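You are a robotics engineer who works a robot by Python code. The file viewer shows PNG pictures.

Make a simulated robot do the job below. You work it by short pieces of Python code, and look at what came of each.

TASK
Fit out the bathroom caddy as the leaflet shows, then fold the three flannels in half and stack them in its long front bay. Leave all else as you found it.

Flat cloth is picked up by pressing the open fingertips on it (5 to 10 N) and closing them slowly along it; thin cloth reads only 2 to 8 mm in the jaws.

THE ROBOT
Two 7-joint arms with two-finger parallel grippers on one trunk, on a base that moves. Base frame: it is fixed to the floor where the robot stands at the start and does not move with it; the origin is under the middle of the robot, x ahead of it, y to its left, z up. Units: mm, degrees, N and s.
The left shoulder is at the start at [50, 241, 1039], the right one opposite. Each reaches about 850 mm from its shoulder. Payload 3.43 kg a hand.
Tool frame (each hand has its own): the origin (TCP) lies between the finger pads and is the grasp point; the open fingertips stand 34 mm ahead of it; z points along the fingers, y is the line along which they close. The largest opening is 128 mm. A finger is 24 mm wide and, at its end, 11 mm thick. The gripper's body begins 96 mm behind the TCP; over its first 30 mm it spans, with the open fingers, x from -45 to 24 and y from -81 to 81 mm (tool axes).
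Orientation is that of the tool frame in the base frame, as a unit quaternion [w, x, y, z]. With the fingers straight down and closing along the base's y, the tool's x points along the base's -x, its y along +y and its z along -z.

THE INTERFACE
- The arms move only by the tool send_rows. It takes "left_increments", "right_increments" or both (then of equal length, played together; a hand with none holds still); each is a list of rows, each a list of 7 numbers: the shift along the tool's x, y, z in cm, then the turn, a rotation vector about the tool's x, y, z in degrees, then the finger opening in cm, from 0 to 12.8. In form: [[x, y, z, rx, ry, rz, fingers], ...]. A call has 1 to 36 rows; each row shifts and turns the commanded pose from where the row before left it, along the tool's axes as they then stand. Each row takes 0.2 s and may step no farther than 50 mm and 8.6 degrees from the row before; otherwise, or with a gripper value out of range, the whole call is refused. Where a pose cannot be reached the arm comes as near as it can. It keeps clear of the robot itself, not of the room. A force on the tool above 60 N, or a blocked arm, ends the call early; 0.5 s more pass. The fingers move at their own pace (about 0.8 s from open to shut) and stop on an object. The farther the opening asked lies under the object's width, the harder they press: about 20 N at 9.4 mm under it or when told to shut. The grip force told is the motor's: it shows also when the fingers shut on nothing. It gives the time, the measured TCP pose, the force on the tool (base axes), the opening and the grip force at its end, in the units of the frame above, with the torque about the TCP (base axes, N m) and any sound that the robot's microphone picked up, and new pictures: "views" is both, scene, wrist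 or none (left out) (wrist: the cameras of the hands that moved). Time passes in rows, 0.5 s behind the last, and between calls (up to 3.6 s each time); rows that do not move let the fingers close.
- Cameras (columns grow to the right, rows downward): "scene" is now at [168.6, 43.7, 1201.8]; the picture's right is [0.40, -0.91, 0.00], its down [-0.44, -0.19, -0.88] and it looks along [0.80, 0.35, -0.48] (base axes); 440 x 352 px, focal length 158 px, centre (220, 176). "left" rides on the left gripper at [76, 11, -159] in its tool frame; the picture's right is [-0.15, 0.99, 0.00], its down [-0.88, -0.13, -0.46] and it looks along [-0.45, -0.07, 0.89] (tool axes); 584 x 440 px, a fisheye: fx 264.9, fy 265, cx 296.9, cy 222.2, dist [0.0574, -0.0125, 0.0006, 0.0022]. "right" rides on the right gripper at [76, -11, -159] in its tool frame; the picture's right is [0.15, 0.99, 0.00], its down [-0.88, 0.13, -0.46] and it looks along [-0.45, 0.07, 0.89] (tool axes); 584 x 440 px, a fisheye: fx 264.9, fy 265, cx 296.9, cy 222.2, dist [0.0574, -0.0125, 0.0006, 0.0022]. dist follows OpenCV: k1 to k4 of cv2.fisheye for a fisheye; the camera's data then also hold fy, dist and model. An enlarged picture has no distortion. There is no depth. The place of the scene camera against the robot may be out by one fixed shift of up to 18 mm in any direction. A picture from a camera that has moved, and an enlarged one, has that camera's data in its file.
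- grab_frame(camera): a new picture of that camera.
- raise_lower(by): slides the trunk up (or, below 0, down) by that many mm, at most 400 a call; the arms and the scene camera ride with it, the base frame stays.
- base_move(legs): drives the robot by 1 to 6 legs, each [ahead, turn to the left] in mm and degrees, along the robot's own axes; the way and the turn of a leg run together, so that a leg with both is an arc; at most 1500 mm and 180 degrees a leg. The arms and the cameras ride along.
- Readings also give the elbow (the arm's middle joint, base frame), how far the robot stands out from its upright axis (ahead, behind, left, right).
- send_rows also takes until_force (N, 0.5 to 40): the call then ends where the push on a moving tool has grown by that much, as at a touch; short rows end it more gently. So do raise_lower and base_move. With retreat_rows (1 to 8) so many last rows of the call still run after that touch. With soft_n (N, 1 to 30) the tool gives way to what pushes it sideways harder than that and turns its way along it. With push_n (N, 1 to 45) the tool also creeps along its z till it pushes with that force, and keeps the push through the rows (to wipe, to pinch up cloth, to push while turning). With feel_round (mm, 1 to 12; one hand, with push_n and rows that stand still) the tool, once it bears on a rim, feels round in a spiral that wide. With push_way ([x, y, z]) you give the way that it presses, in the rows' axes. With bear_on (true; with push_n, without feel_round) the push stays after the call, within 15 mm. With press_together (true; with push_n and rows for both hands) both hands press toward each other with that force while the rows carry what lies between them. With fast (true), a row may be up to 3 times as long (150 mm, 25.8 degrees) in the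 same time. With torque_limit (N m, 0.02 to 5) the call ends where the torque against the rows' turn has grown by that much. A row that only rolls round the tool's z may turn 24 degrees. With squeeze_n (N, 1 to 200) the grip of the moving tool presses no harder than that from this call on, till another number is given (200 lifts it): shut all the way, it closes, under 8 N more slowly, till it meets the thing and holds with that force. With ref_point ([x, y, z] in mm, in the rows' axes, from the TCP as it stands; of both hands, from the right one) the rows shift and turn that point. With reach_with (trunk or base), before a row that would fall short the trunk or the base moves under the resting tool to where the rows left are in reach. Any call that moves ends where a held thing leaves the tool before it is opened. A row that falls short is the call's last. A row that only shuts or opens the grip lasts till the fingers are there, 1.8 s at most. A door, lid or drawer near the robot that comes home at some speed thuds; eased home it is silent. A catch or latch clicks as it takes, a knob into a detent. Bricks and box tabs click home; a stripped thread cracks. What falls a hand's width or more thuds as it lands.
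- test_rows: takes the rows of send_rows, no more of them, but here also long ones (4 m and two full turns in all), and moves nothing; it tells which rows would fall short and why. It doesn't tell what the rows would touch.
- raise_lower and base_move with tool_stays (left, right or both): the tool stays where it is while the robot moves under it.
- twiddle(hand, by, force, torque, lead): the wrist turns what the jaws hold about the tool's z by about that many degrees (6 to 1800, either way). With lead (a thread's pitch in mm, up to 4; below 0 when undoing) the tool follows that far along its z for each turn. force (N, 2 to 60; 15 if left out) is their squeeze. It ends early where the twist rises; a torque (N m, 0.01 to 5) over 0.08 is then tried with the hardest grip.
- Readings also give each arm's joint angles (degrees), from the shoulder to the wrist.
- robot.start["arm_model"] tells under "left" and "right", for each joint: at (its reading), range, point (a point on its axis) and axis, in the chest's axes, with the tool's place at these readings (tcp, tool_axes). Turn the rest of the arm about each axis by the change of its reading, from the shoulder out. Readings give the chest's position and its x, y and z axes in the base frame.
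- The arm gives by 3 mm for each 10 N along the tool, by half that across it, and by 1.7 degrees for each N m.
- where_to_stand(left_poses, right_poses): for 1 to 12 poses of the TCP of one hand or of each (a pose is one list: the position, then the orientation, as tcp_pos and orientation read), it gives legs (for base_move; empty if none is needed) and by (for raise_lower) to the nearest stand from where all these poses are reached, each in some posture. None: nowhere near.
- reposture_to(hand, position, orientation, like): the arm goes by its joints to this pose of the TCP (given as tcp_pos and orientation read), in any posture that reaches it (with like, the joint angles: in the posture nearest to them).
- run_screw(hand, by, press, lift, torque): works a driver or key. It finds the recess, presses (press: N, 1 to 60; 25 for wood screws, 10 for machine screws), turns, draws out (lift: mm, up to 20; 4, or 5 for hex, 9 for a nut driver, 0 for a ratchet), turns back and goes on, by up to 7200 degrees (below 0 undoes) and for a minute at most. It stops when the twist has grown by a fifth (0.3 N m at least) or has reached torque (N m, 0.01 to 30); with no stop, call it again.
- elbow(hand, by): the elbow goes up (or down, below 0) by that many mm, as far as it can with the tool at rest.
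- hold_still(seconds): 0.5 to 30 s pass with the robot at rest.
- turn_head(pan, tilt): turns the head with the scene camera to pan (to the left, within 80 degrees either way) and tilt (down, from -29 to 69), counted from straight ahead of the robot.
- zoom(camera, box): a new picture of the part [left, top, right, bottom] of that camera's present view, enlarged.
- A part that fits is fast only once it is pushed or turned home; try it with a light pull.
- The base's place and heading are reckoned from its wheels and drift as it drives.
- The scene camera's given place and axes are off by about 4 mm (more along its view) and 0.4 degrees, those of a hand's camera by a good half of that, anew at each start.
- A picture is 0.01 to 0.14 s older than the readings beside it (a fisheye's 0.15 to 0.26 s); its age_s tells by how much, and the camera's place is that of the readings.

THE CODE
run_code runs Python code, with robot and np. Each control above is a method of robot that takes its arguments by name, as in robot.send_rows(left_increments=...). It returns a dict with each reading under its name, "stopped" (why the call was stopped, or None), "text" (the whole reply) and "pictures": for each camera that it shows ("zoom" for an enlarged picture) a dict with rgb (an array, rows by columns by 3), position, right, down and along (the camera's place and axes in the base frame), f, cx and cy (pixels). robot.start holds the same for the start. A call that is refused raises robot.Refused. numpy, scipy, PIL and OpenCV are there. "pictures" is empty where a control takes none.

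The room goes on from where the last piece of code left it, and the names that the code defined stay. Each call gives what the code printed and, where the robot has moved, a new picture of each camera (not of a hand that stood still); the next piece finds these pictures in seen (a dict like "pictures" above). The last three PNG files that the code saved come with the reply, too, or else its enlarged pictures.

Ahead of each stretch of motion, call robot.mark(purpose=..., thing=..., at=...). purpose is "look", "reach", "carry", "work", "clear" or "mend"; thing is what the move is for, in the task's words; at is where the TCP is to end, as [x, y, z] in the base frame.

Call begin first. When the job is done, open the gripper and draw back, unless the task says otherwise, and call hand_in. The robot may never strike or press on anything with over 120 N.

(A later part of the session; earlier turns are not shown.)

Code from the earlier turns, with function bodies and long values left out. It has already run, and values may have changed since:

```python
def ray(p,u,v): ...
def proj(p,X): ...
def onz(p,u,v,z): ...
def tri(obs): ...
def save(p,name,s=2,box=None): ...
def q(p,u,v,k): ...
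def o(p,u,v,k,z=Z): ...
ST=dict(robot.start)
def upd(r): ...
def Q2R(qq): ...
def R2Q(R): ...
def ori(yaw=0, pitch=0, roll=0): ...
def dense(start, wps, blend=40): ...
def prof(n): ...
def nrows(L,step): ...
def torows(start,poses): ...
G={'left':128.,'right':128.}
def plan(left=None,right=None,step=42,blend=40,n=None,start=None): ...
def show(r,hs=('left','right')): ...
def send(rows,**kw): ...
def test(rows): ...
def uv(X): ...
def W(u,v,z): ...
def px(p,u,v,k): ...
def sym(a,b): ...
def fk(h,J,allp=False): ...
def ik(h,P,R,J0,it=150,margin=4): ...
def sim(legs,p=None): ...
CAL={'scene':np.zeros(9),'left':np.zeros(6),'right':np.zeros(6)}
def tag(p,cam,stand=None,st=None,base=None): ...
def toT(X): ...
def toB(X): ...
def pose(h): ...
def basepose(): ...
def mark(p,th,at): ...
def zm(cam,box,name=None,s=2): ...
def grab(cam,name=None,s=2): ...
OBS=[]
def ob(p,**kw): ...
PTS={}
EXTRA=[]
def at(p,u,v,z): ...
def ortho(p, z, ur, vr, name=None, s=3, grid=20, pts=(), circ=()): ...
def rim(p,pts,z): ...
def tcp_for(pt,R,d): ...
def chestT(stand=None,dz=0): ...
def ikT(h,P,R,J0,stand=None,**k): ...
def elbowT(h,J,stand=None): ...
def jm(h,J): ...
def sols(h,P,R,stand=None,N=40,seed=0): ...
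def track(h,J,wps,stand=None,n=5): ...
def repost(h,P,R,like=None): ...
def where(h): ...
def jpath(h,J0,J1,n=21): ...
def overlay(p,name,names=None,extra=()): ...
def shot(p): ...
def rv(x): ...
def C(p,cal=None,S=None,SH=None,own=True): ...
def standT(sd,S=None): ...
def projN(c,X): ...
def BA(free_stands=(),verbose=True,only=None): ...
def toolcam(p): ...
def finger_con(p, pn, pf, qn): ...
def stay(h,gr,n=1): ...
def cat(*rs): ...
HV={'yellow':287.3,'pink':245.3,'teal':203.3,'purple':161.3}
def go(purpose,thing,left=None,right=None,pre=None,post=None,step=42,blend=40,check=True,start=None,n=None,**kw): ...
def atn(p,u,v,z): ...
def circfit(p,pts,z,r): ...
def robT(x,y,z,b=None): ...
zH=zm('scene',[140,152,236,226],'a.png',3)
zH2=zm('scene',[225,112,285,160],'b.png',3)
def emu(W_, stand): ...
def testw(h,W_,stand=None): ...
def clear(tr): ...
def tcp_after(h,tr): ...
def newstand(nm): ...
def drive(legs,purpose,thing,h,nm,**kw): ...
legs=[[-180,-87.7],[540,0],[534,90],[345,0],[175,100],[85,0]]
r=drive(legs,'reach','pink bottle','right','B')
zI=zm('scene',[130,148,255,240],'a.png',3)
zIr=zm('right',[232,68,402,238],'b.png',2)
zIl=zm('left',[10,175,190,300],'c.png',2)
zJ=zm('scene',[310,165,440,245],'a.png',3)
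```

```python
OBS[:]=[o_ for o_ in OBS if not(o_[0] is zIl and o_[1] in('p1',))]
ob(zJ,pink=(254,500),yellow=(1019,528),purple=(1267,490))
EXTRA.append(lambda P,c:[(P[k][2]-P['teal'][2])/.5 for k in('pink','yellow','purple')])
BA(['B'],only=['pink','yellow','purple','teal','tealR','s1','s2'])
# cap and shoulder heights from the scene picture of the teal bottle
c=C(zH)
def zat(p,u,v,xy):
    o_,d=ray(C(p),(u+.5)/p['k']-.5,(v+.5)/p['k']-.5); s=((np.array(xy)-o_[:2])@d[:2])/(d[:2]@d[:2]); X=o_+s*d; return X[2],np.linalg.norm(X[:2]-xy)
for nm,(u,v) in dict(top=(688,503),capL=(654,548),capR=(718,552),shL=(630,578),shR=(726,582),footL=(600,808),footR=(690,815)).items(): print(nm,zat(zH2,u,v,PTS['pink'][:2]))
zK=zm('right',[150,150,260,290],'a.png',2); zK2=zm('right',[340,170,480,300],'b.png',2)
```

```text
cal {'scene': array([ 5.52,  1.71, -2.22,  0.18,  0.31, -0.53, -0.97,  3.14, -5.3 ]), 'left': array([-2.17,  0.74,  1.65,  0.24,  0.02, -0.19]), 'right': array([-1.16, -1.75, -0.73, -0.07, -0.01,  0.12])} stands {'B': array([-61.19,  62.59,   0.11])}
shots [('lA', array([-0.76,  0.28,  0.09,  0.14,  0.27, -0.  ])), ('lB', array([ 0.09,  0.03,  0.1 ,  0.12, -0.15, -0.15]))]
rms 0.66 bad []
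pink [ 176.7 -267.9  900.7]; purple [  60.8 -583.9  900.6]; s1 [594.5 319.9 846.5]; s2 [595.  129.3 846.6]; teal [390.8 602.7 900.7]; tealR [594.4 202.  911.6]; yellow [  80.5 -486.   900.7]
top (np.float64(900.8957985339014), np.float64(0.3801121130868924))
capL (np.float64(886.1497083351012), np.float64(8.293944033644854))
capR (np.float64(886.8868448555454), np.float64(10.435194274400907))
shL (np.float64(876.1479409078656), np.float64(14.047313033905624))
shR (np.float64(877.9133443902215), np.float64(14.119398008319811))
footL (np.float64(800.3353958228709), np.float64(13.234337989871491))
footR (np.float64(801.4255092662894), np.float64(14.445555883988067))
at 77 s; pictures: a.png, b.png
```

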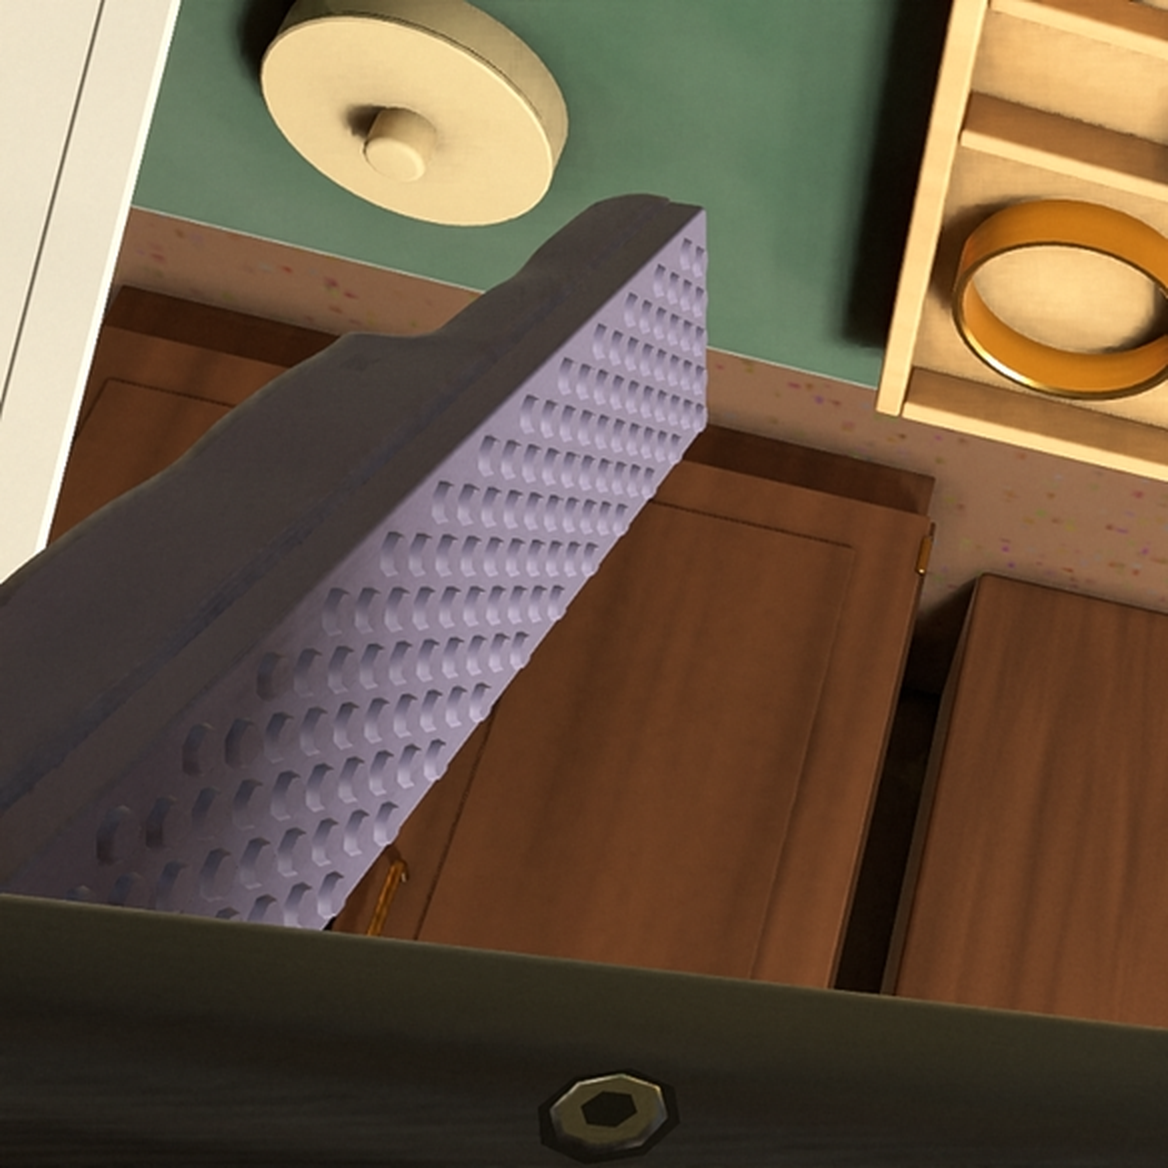

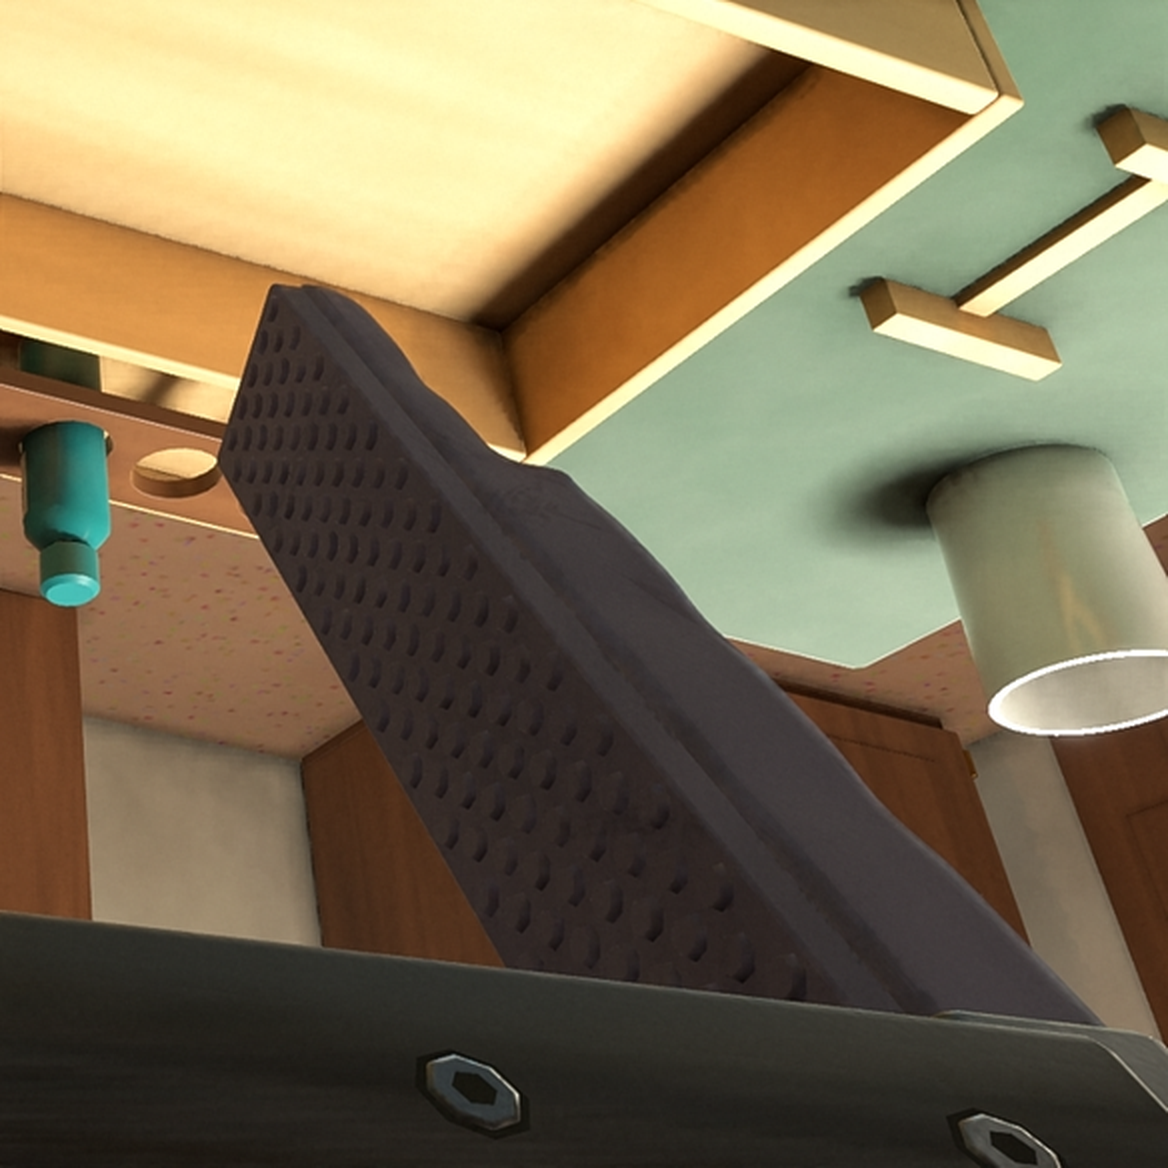

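```python
def finger_con2(cam,obs4):
    P,R=np.array(ST[cam+'_tcp_pos']),Q2R(ST[cam+'_orientation']).as_matrix()
    ds=[R.T@ray(p,(u+.5)/p['k']-.5,(v+.5)/p['k']-.5)[1] for p,u,v in obs4]; o0=R.T@(np.array(obs4[0][0]['position'])-P)
    def f(Pd,cal,pr=False):
        c=cal[cam]; o_=o0+c[:3]; X=[]
        for d in ds: d=rv(c[3:6])@d; X.append(o_+d*(34-o_[2])/d[2])
        if pr: print(X)
        return np.array([(X[0][0]+X[1][0]+X[2][0]+X[3][0])/4/.4,(X[0][1]+X[2][1])/2/.3,(X[0][0]-X[2][0])/.5])
    EXTRA.append(f); print(f(None,CAL,True)); return f
fr=finger_con2('right',[(zK,706,210),(zK,707,422),(zK2,273,286),(zK2,219,468)])
ob(zK2,cFLt=(1022,100),tealR=(69,591),k5=(1061,363))
OBS.pop()
BA(['B'],only=['pink','yellow','purple','tealR','s1','s2']); fr(None,CAL,True)
lam=32
def bottle_poses(k,yw,ywp=5):
    b=PTS[k]; Rg=ori(yw,lam); g=tcp_for([b[0],b[1],895],Rg,28); Rp_=ori(ywp,lam); pl=tcp_for([594.5,HV[k],906.5],Rp_,28); return g,Rg,pl,Rp_
g,Rg,pl,Rp_=bottle_poses('pink',-35)
print(testw('right',[(g+[0,0,45],Rg),(g,Rg),(g+[0,0,95],Rg),(pl+[-90,0,90],Rp_),(pl+[0,0,53],Rp_),(pl,Rp_)]))
go('reach','pink bottle',right=[(g+[0,0,90],Rg,60),(g+[0,0,35],Rg,50)])
zL=zm('right',[215,90,385,270],'a.png',2)
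```

```text
[array([ 11.3, -67.5,  34. ]), array([-11.7, -67.4,  34. ]), array([11. , 62.4, 34. ]), array([-13. ,  62.7,  34. ])]
[-1.5 -8.4  0.6]
cal {'scene': array([ 5.29,  2.1 , -2.92,  0.18,  0.32, -0.52,  0.73,  3.97, -6.7 ]), 'left': array([-2.62,  0.67,  2.59,  0.23,  0.02, -0.17]), 'right': array([-0.98,  0.62,  0.18, -0.09, -0.01,  0.13])} stands {'B': array([-59.76,  62.08,   0.1 ])}
shots [('lA', array([-0.77,  0.43,  0.06,  0.15,  0.28, -0.01])), ('lB', array([ 0.04,  0.06,  0.04,  0.12, -0.14, -0.15]))]
rms 0.66 bad []
pink [ 178.1 -265.   900.7]; purple [  62.5 -579.9  900.6]; s1 [594.5 320.5 846.7]; s2 [595.  130.7 846.8]; tealR [594.5 202.9 911.5]; yellow [  82.2 -482.3  900.7]
[array([ 11.7, -64.8,  34. ]), array([-11.1, -64.7,  34. ]), array([11.4, 64.5, 34. ]), array([-12.4,  64.8,  34. ])]
every row is in reach
stopped: None t 80.1 base [269.6, 202.8, 26.9] chest [268.4, 205.8, 1139.5]
right tcp [729.2, -175.6, 953.9] q [0.271, 0.154, 0.949, -0.044] F [-2.0, -0.5, -0.9] Tq [0.23, -0.59, 0.0] w 49.3 0.0 J [107.5, 133.4, -94.2, 141.1, -116.1, 84.8, -128.9] el [361.0, -285.0, 1078.0]
  * right joints allow a turn about the tool's z of [320.0, -50.0]
right T [ 165.7 -256.5  953.9] yaw -34.8 pitch 31.9 ytilt -0.0 F [-2.1  0.1 -0.9]
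at 80 s; pictures: scene, right, a.png
```

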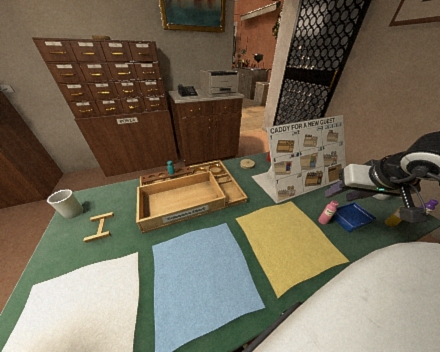

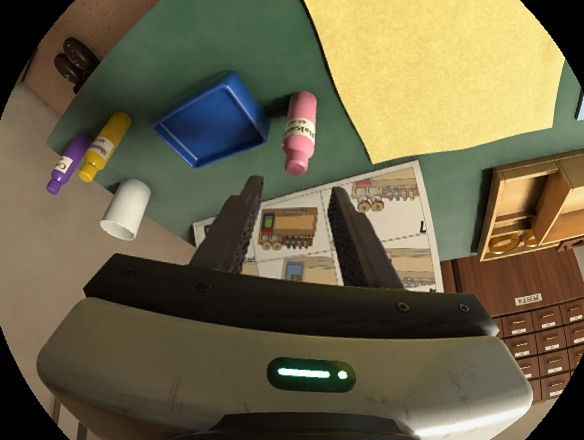

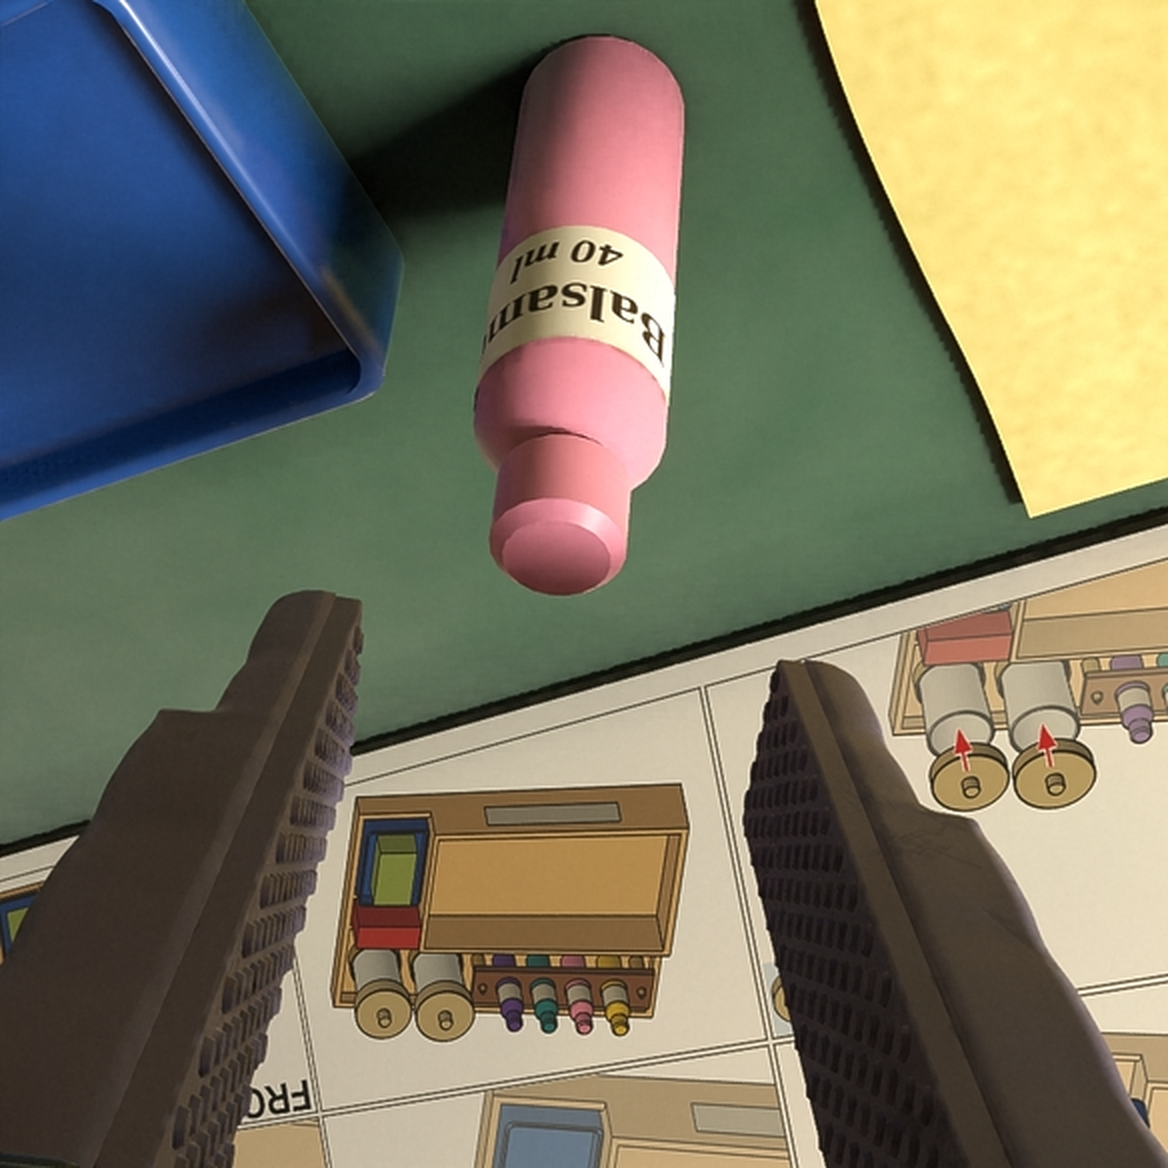

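```python
print(atn(zL,556,557,900.7),circfit(zL,[(605,37),(555,50),(655,58),(528,85),(682,98)],801,13.3))
zL2=zm('right',[35,100,165,250],'a.png',2); zL3=zm('right',[140,55,285,180],'b.png',2); zL4=zm('right',[190,195,330,285],'c.png',2)
```

```text
[ 176.4 -266.8  900.7] (array([ 175.8, -266.1]), np.float64(0.3125073155928302))
at 80 s; pictures: a.png, b.png, c.png
```

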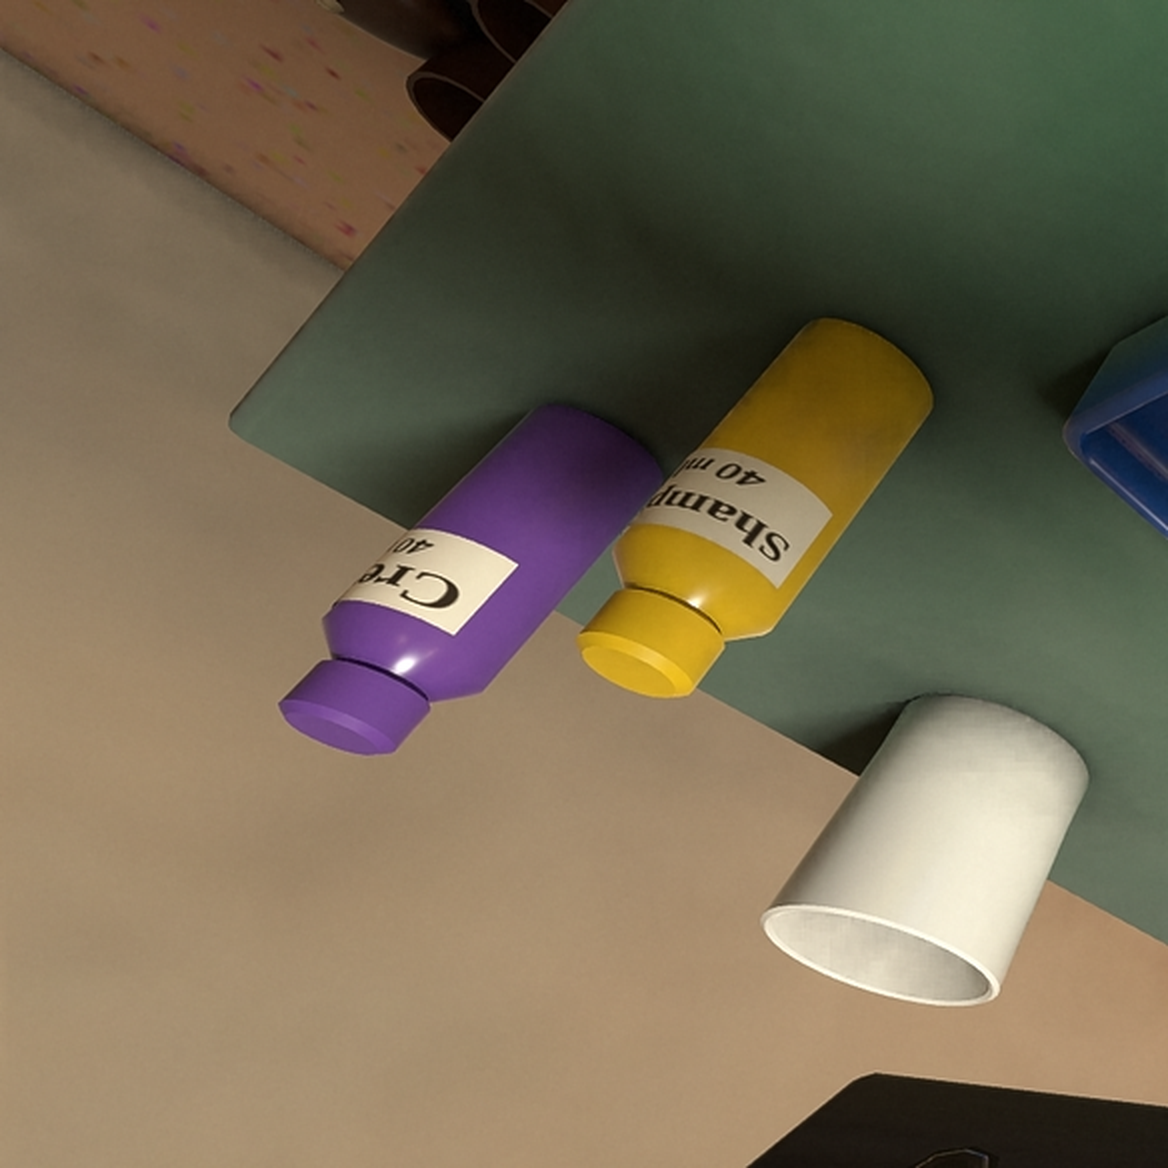

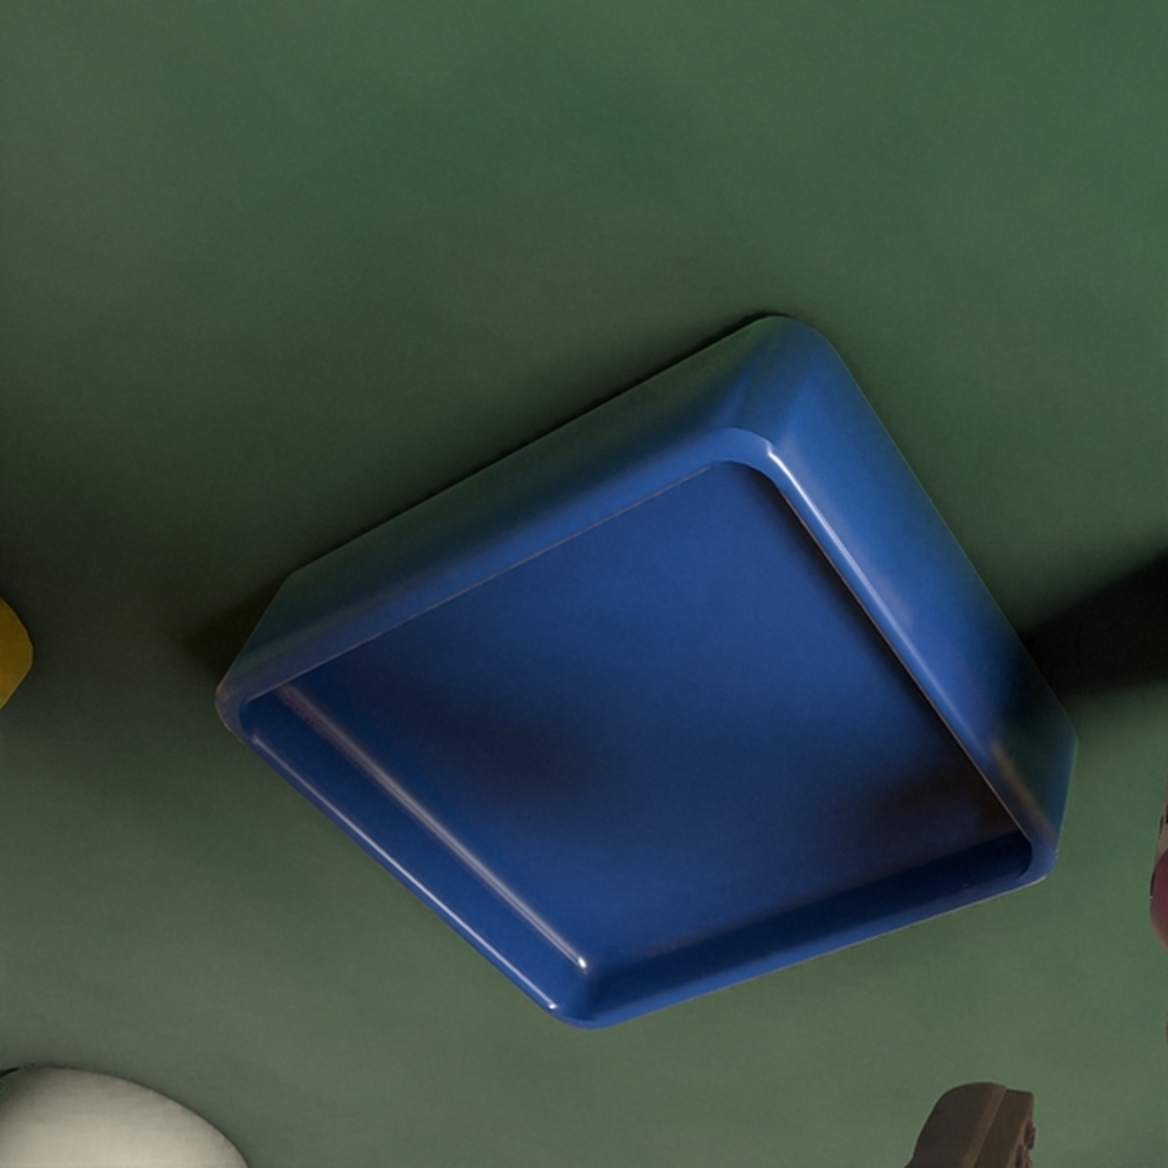

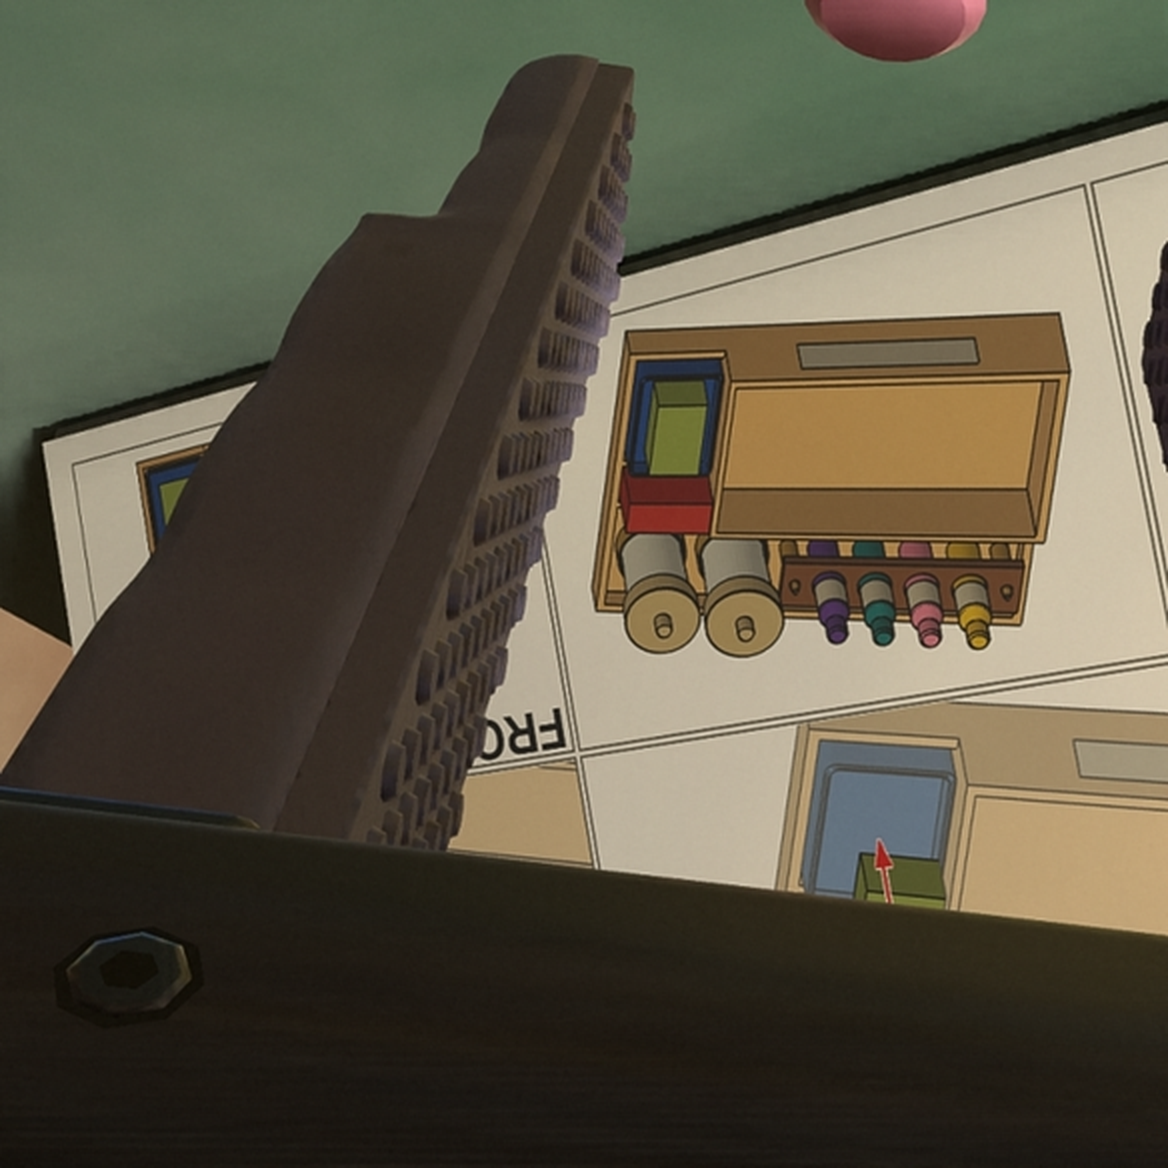

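```python
ob(zL,pink=(556,557)); ob(zL2,yellow=(634,670),purple=(335,727))
BA(['B'],only=['pink','yellow','purple','tealR','s1','s2'])
b=atn(zL,556,557,900.7); print(b)
g=tcp_for([b[0],b[1],895],Rg,28)
go('reach','pink bottle',right=[(g,Rg,40)],post=stay('right',7,2),step=16)
zM=zm('right',[215,90,385,270],'a.png',2)
```

```text
cal {'scene': array([ 5.88,  2.01, -2.68,  0.18,  0.38, -0.48,  0.04,  4.88, -6.23]), 'left': array([-2.6 ,  0.84,  2.48,  0.25,  0.01, -0.12]), 'right': array([-0.67,  0.77, -0.53, -0.05, -0.01,  0.14])} stands {'B': array([-59.55,  62.71,   0.1 ])}
shots [('lA', array([-0.74,  0.44,  0.1 ,  0.15,  0.28, -0.01])), ('lB', array([-0.  , -0.01,  0.07,  0.1 , -0.14, -0.16]))]
rms 0.66 bad []
pink [ 177.1 -265.8  900.5]; purple [  60.6 -580.3  900.5]; s1 [594.4 320.4 846.8]; s2 [594.7 130.4 846.8]; tealR [594.3 202.7 911.6]; yellow [  80.9 -483.4  900.7]
[ 176.4 -266.1  900.7]
stopped: None t 82.2 base [269.6, 202.8, 26.9] chest [268.4, 205.8, 1139.3]
right tcp [728.8, -177.5, 919.1] q [0.272, 0.159, 0.948, -0.046] F [-2.0, 0.6, -0.8] Tq [-0.09, -0.54, -0.19] w 17.7 19.8 J [106.7, 135.3, -102.4, 140.9, -123.0, 79.0, -127.4] el [351.0, -283.0, 1076.0]
  * left_mean force [1.62, 0.75, 0.37]
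  * right_mean force [-1.81, 0.67, -0.84]
  * right joints allow a turn about the tool's z of [320.0, -50.0]
right T [ 164.9 -257.6  919.1] yaw -35.4 pitch 32.0 ytilt -0.0 F [-1.8  1.1 -0.8]
at 82 s; pictures: scene, right, a.png
```

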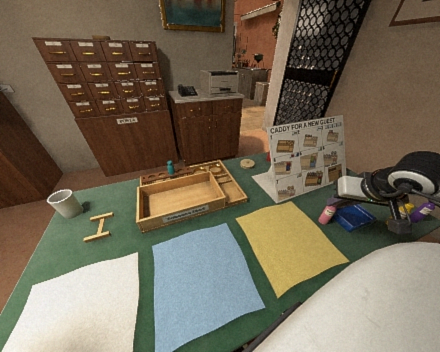

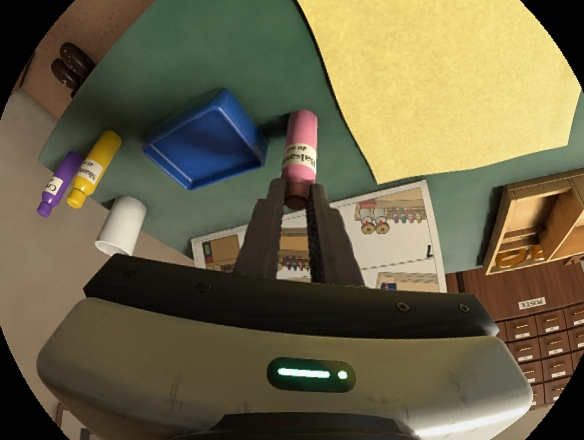

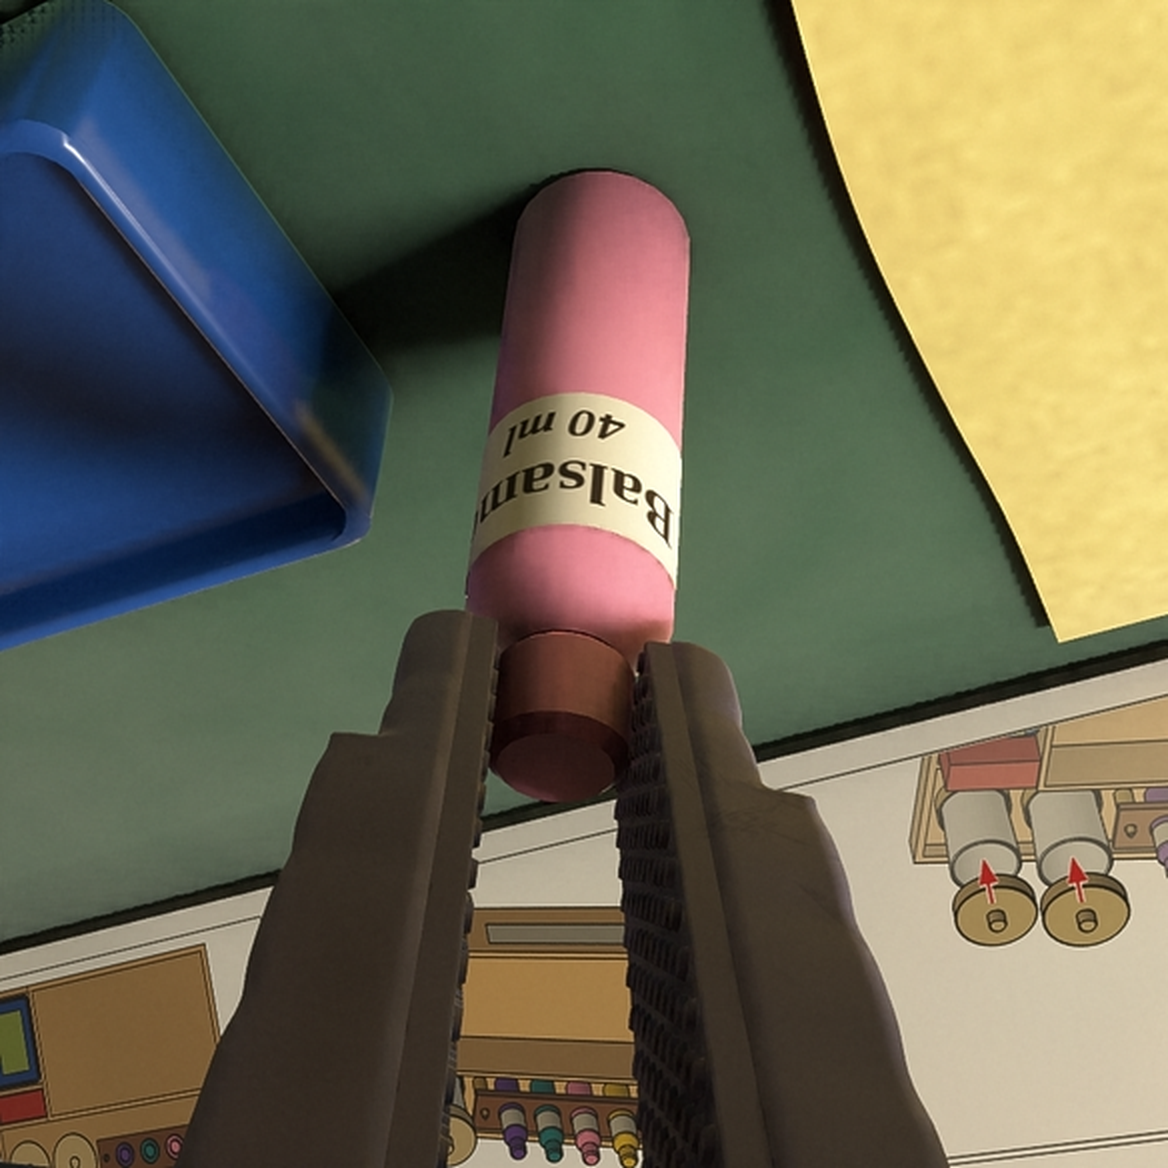

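```python
def foot_in_tool(p,pts,h='right'):
    c,e=circfit(p,pts,801,13.3); P,R=pose(h); print('foot',c,round(e,2)); return R.inv().apply(np.r_[c,799.7]-P)
fT=foot_in_tool(zM,[(603,171),(545,187),(655,188),(520,215),(684,222)]); print(fT,atn(zM,556,767,900.7))
def carry_bottle(k,fT,ywp=5,mids=()):
    Pg,Rgm=pose('right'); Rp_=ori(ywp,lam); pl=np.array([594.3,HV[k]+.5,811.5])-Rp_.apply(fT)
    go('carry',k+' bottle',right=[(Pg+[0,0,75],Rgm,7)]+list(mids)+[(pl+[-95,-12,92],Rp_,7),(pl+[0,0,80],Rp_,7),(pl+[0,0,52],Rp_,7)],step=42,blend=45); return pl
pl=carry_bottle('pink',fT)
zN=zm('right',[225,60,385,220],'a.png',2); zN2=zm('scene',[140,135,200,190],'b.png',3)
```

```text
foot [ 175.5 -265.5] 0.37
[ 52.1  -0.2 108.2] [ 177.1 -265.8  900.7]
stopped: None t 86.9 base [269.6, 202.8, 26.9] chest [268.4, 205.8, 1139.7]
right tcp [983.9, 422.5, 982.3] q [0.272, -0.181, 0.944, 0.051] F [-0.9, -0.4, -1.6] Tq [0.18, -0.22, -0.21] w 17.7 19.6 J [94.7, 10.6, -90.9, 46.6, -108.8, 69.4, -135.2] el [713.0, 119.0, 1164.0]
  * right joints allow a turn about the tool's z of [320.0, -30.0]
right T [578.5 246.4 982.3] yaw 5.3 pitch 32.1 ytilt -0.1 F [-1.  -0.1 -1.6]
at 87 s; pictures: scene, right, a.png, b.png
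```

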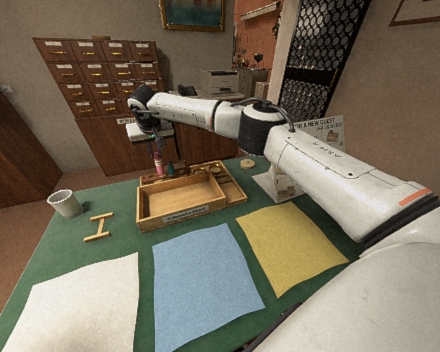

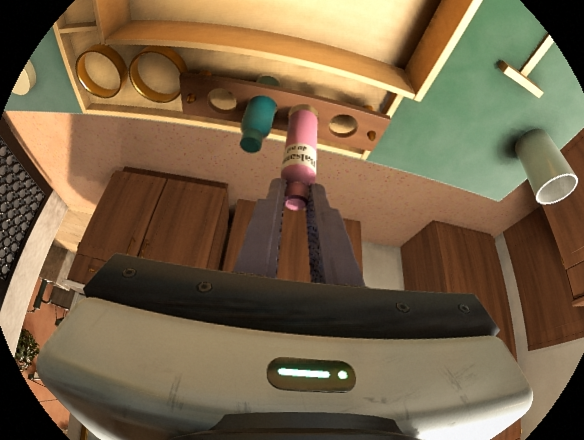

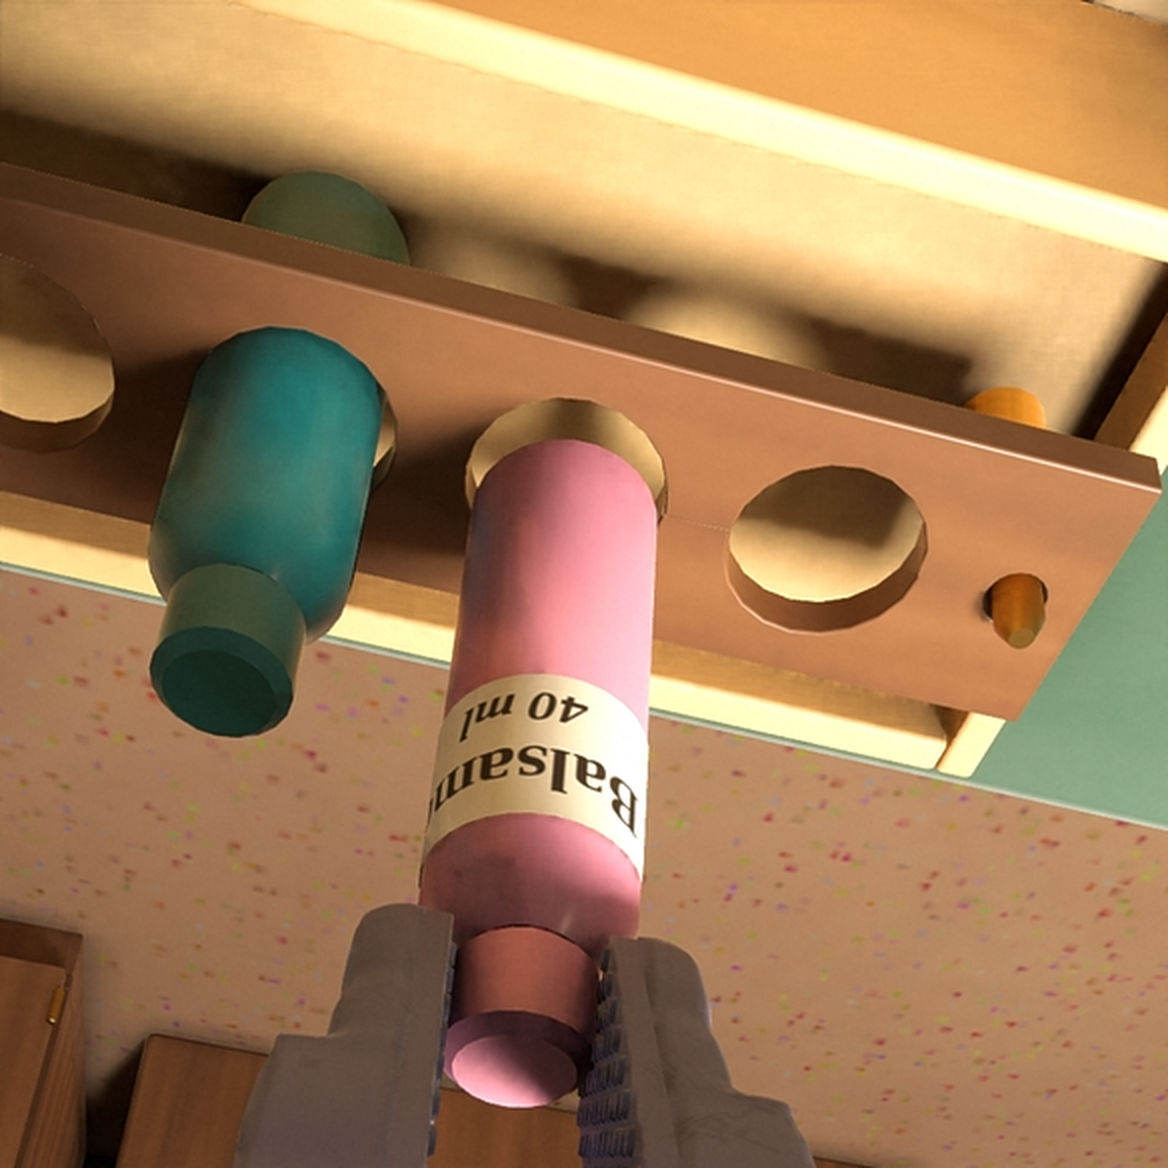

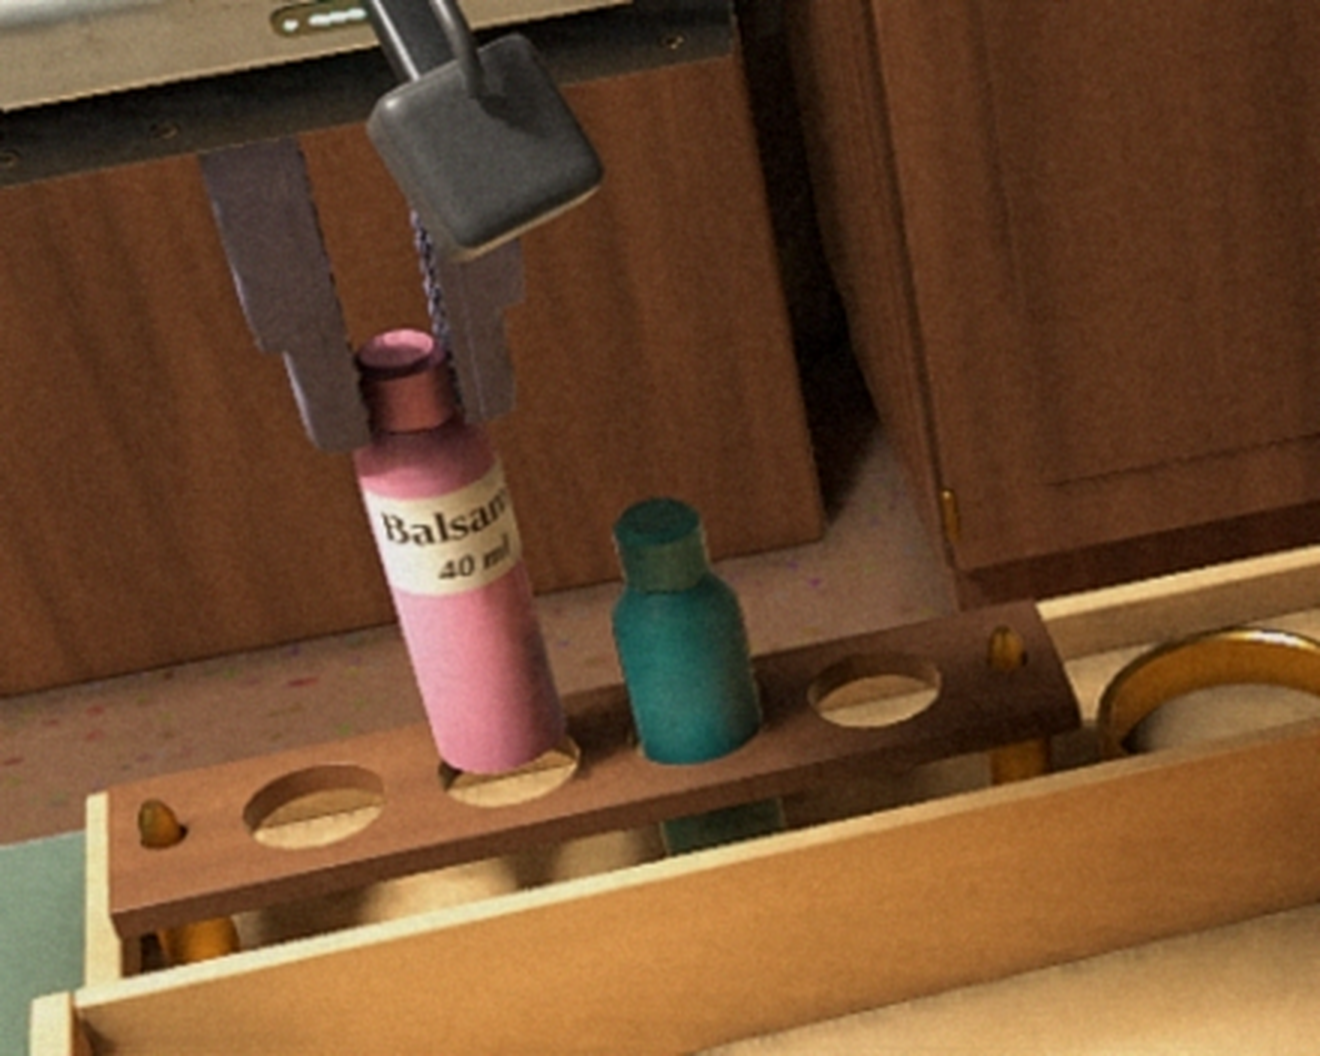

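```python
def insert_bottle(k,p,footpts,holepts,fT):
    P,R=pose('right'); zf=P+R.apply(fT)
    ft=circfit(p,footpts,zf[2]+1.3,13.3); hl=circfit(p,holepts,854.5,15.2); d=hl[0]-ft[0]; print(zf,ft,hl,d)
    assert np.linalg.norm(d)<4
    dz=809.5-zf[2]
    return go('carry',k+' bottle',right=[(P+[d[0],d[1],-6],R,7),(P+[d[0],d[1],dz],R,7)],step=5,blend=4,until_force=5)
r=insert_bottle('pink',zN,[(575,439),(520,449),(630,462),(483,482),(654,495)],[(565,398),(500,418),(467,470),(635,425),(667,480)],fT)
print(pose('right')[0]+pose('right')[1].apply(fT))
zN2=zm('scene',[140,135,200,190],'b.png',2)
```

```text
[591.9 247.2 862.9] (array([592. , 247.3]), np.float64(0.30449164309249)) (array([594.3, 247.1]), np.float64(0.31106630930881884)) [ 2.3 -0.2]
stopped: None t 89.7 base [269.6, 202.8, 26.9] chest [268.1, 205.7, 1139.8]
right tcp [986.7, 423.4, 930.8] q [0.272, -0.181, 0.944, 0.051] F [-2.6, -0.8, 2.5] Tq [0.28, -0.26, -0.17] w 17.7 19.8 J [90.1, 10.2, -92.6, 45.8, -110.8, 64.6, -133.7] el [713.0, 121.0, 1139.0]
  * right joints allow a turn about the tool's z of [320.0, -40.0]
right T [581.5 246.5 930.8] yaw 5.3 pitch 32.1 ytilt -0.1 F [-2.7 -0.   2.5]
[594.8 247.2 811.4]
at 90 s; pictures: scene, right, b.png
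```

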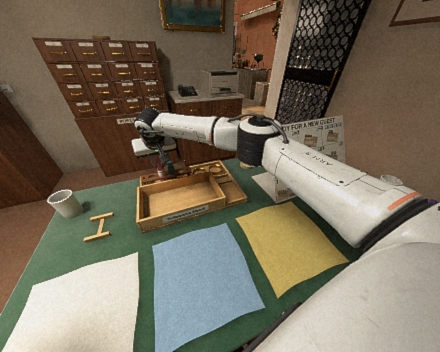

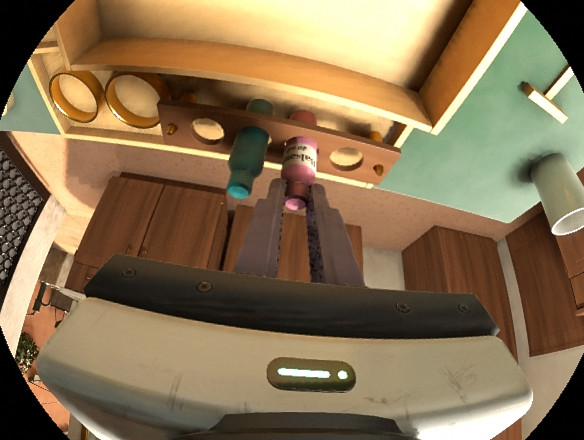

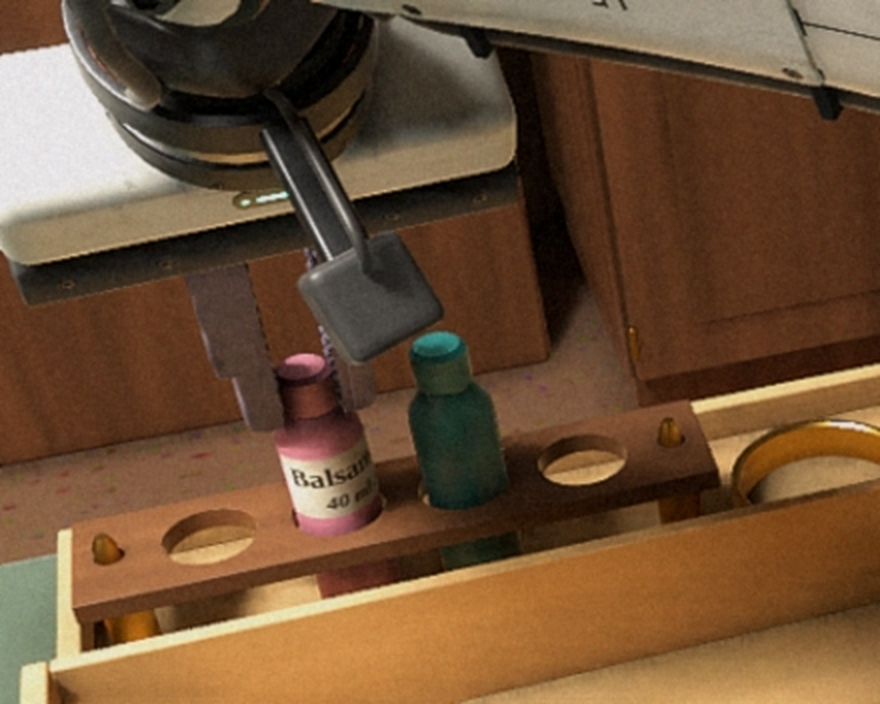

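```python
def release_bottle(k):
    P,R=pose('right'); G['right']=30
    go('clear',k+' bottle',right=[(P+[-25,-2,45],R,32)],pre=stay('right',30,2),step=25)
HV={'yellow':288.6,'pink':246.6,'teal':204.6,'purple':162.6}
g,Rg,pl,Rp_=bottle_poses('yellow',-62)
mid=([250,-170,1000],ori(-20,lam),44)
print(testw('right',[mid,(g+[0,0,70],Rg),(g,Rg),(g+[0,0,75],Rg),mid,(pl+[-90,0,90],Rp_),(pl+[0,0,53],Rp_),(pl,Rp_)]))
release_bottle('pink')
go('reach','yellow bottle',right=[mid,(g+[0,0,70],Rg,46),(g,Rg,42)],post=stay('right',7,2),step=44,blend=50)
zM=zm('right',[215,90,385,270],'a.png',2); zM2=zm('right',[340,60,584,290],'b.png',2)
```

```text
every row is in reach
stopped: None t 91.7 base [269.6, 202.8, 26.9] chest [268.5, 205.8, 1139.7]
right tcp [963.2, 414.4, 973.9] q [0.272, -0.18, 0.944, 0.052] F [-0.4, 0.1, -1.4] Tq [0.14, -0.34, -0.23] w 32.5 0.0 J [94.6, 15.2, -92.1, 57.5, -110.5, 70.4, -128.5] el [721.0, 95.0, 1164.0]
  * right joints allow a turn about the tool's z of [320.0, -40.0]
right T [556.4 244.4 973.9] yaw 5.3 pitch 32.1 ytilt 0.0 F [-0.4  0.2 -1.4]
stopped: None t 97.8 base [269.6, 202.8, 26.9] chest [268.4, 205.7, 1137.8]
right tcp [701.3, -407.4, 919.6] q [0.255, 0.372, 0.886, -0.108] F [-3.0, 0.6, 1.4] Tq [-0.01, -0.46, -0.01] w 17.7 20.4 J [109.2, 141.5, -94.5, 110.0, -122.3, 77.4, -139.7] el [323.0, -271.0, 1061.0]
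  * left_mean force [0.9, 1.11, -1.01]
  * right_mean force [-2.98, 0.65, 1.34]
  * right joints allow a turn about the tool's z of [350.0, -40.0]
right T [  73.9 -470.5  919.6] yaw -61.9 pitch 32.2 ytilt -0.1 F [-2.7  1.4  1.4]
at 98 s; pictures: scene, right, a.png, b.png
```

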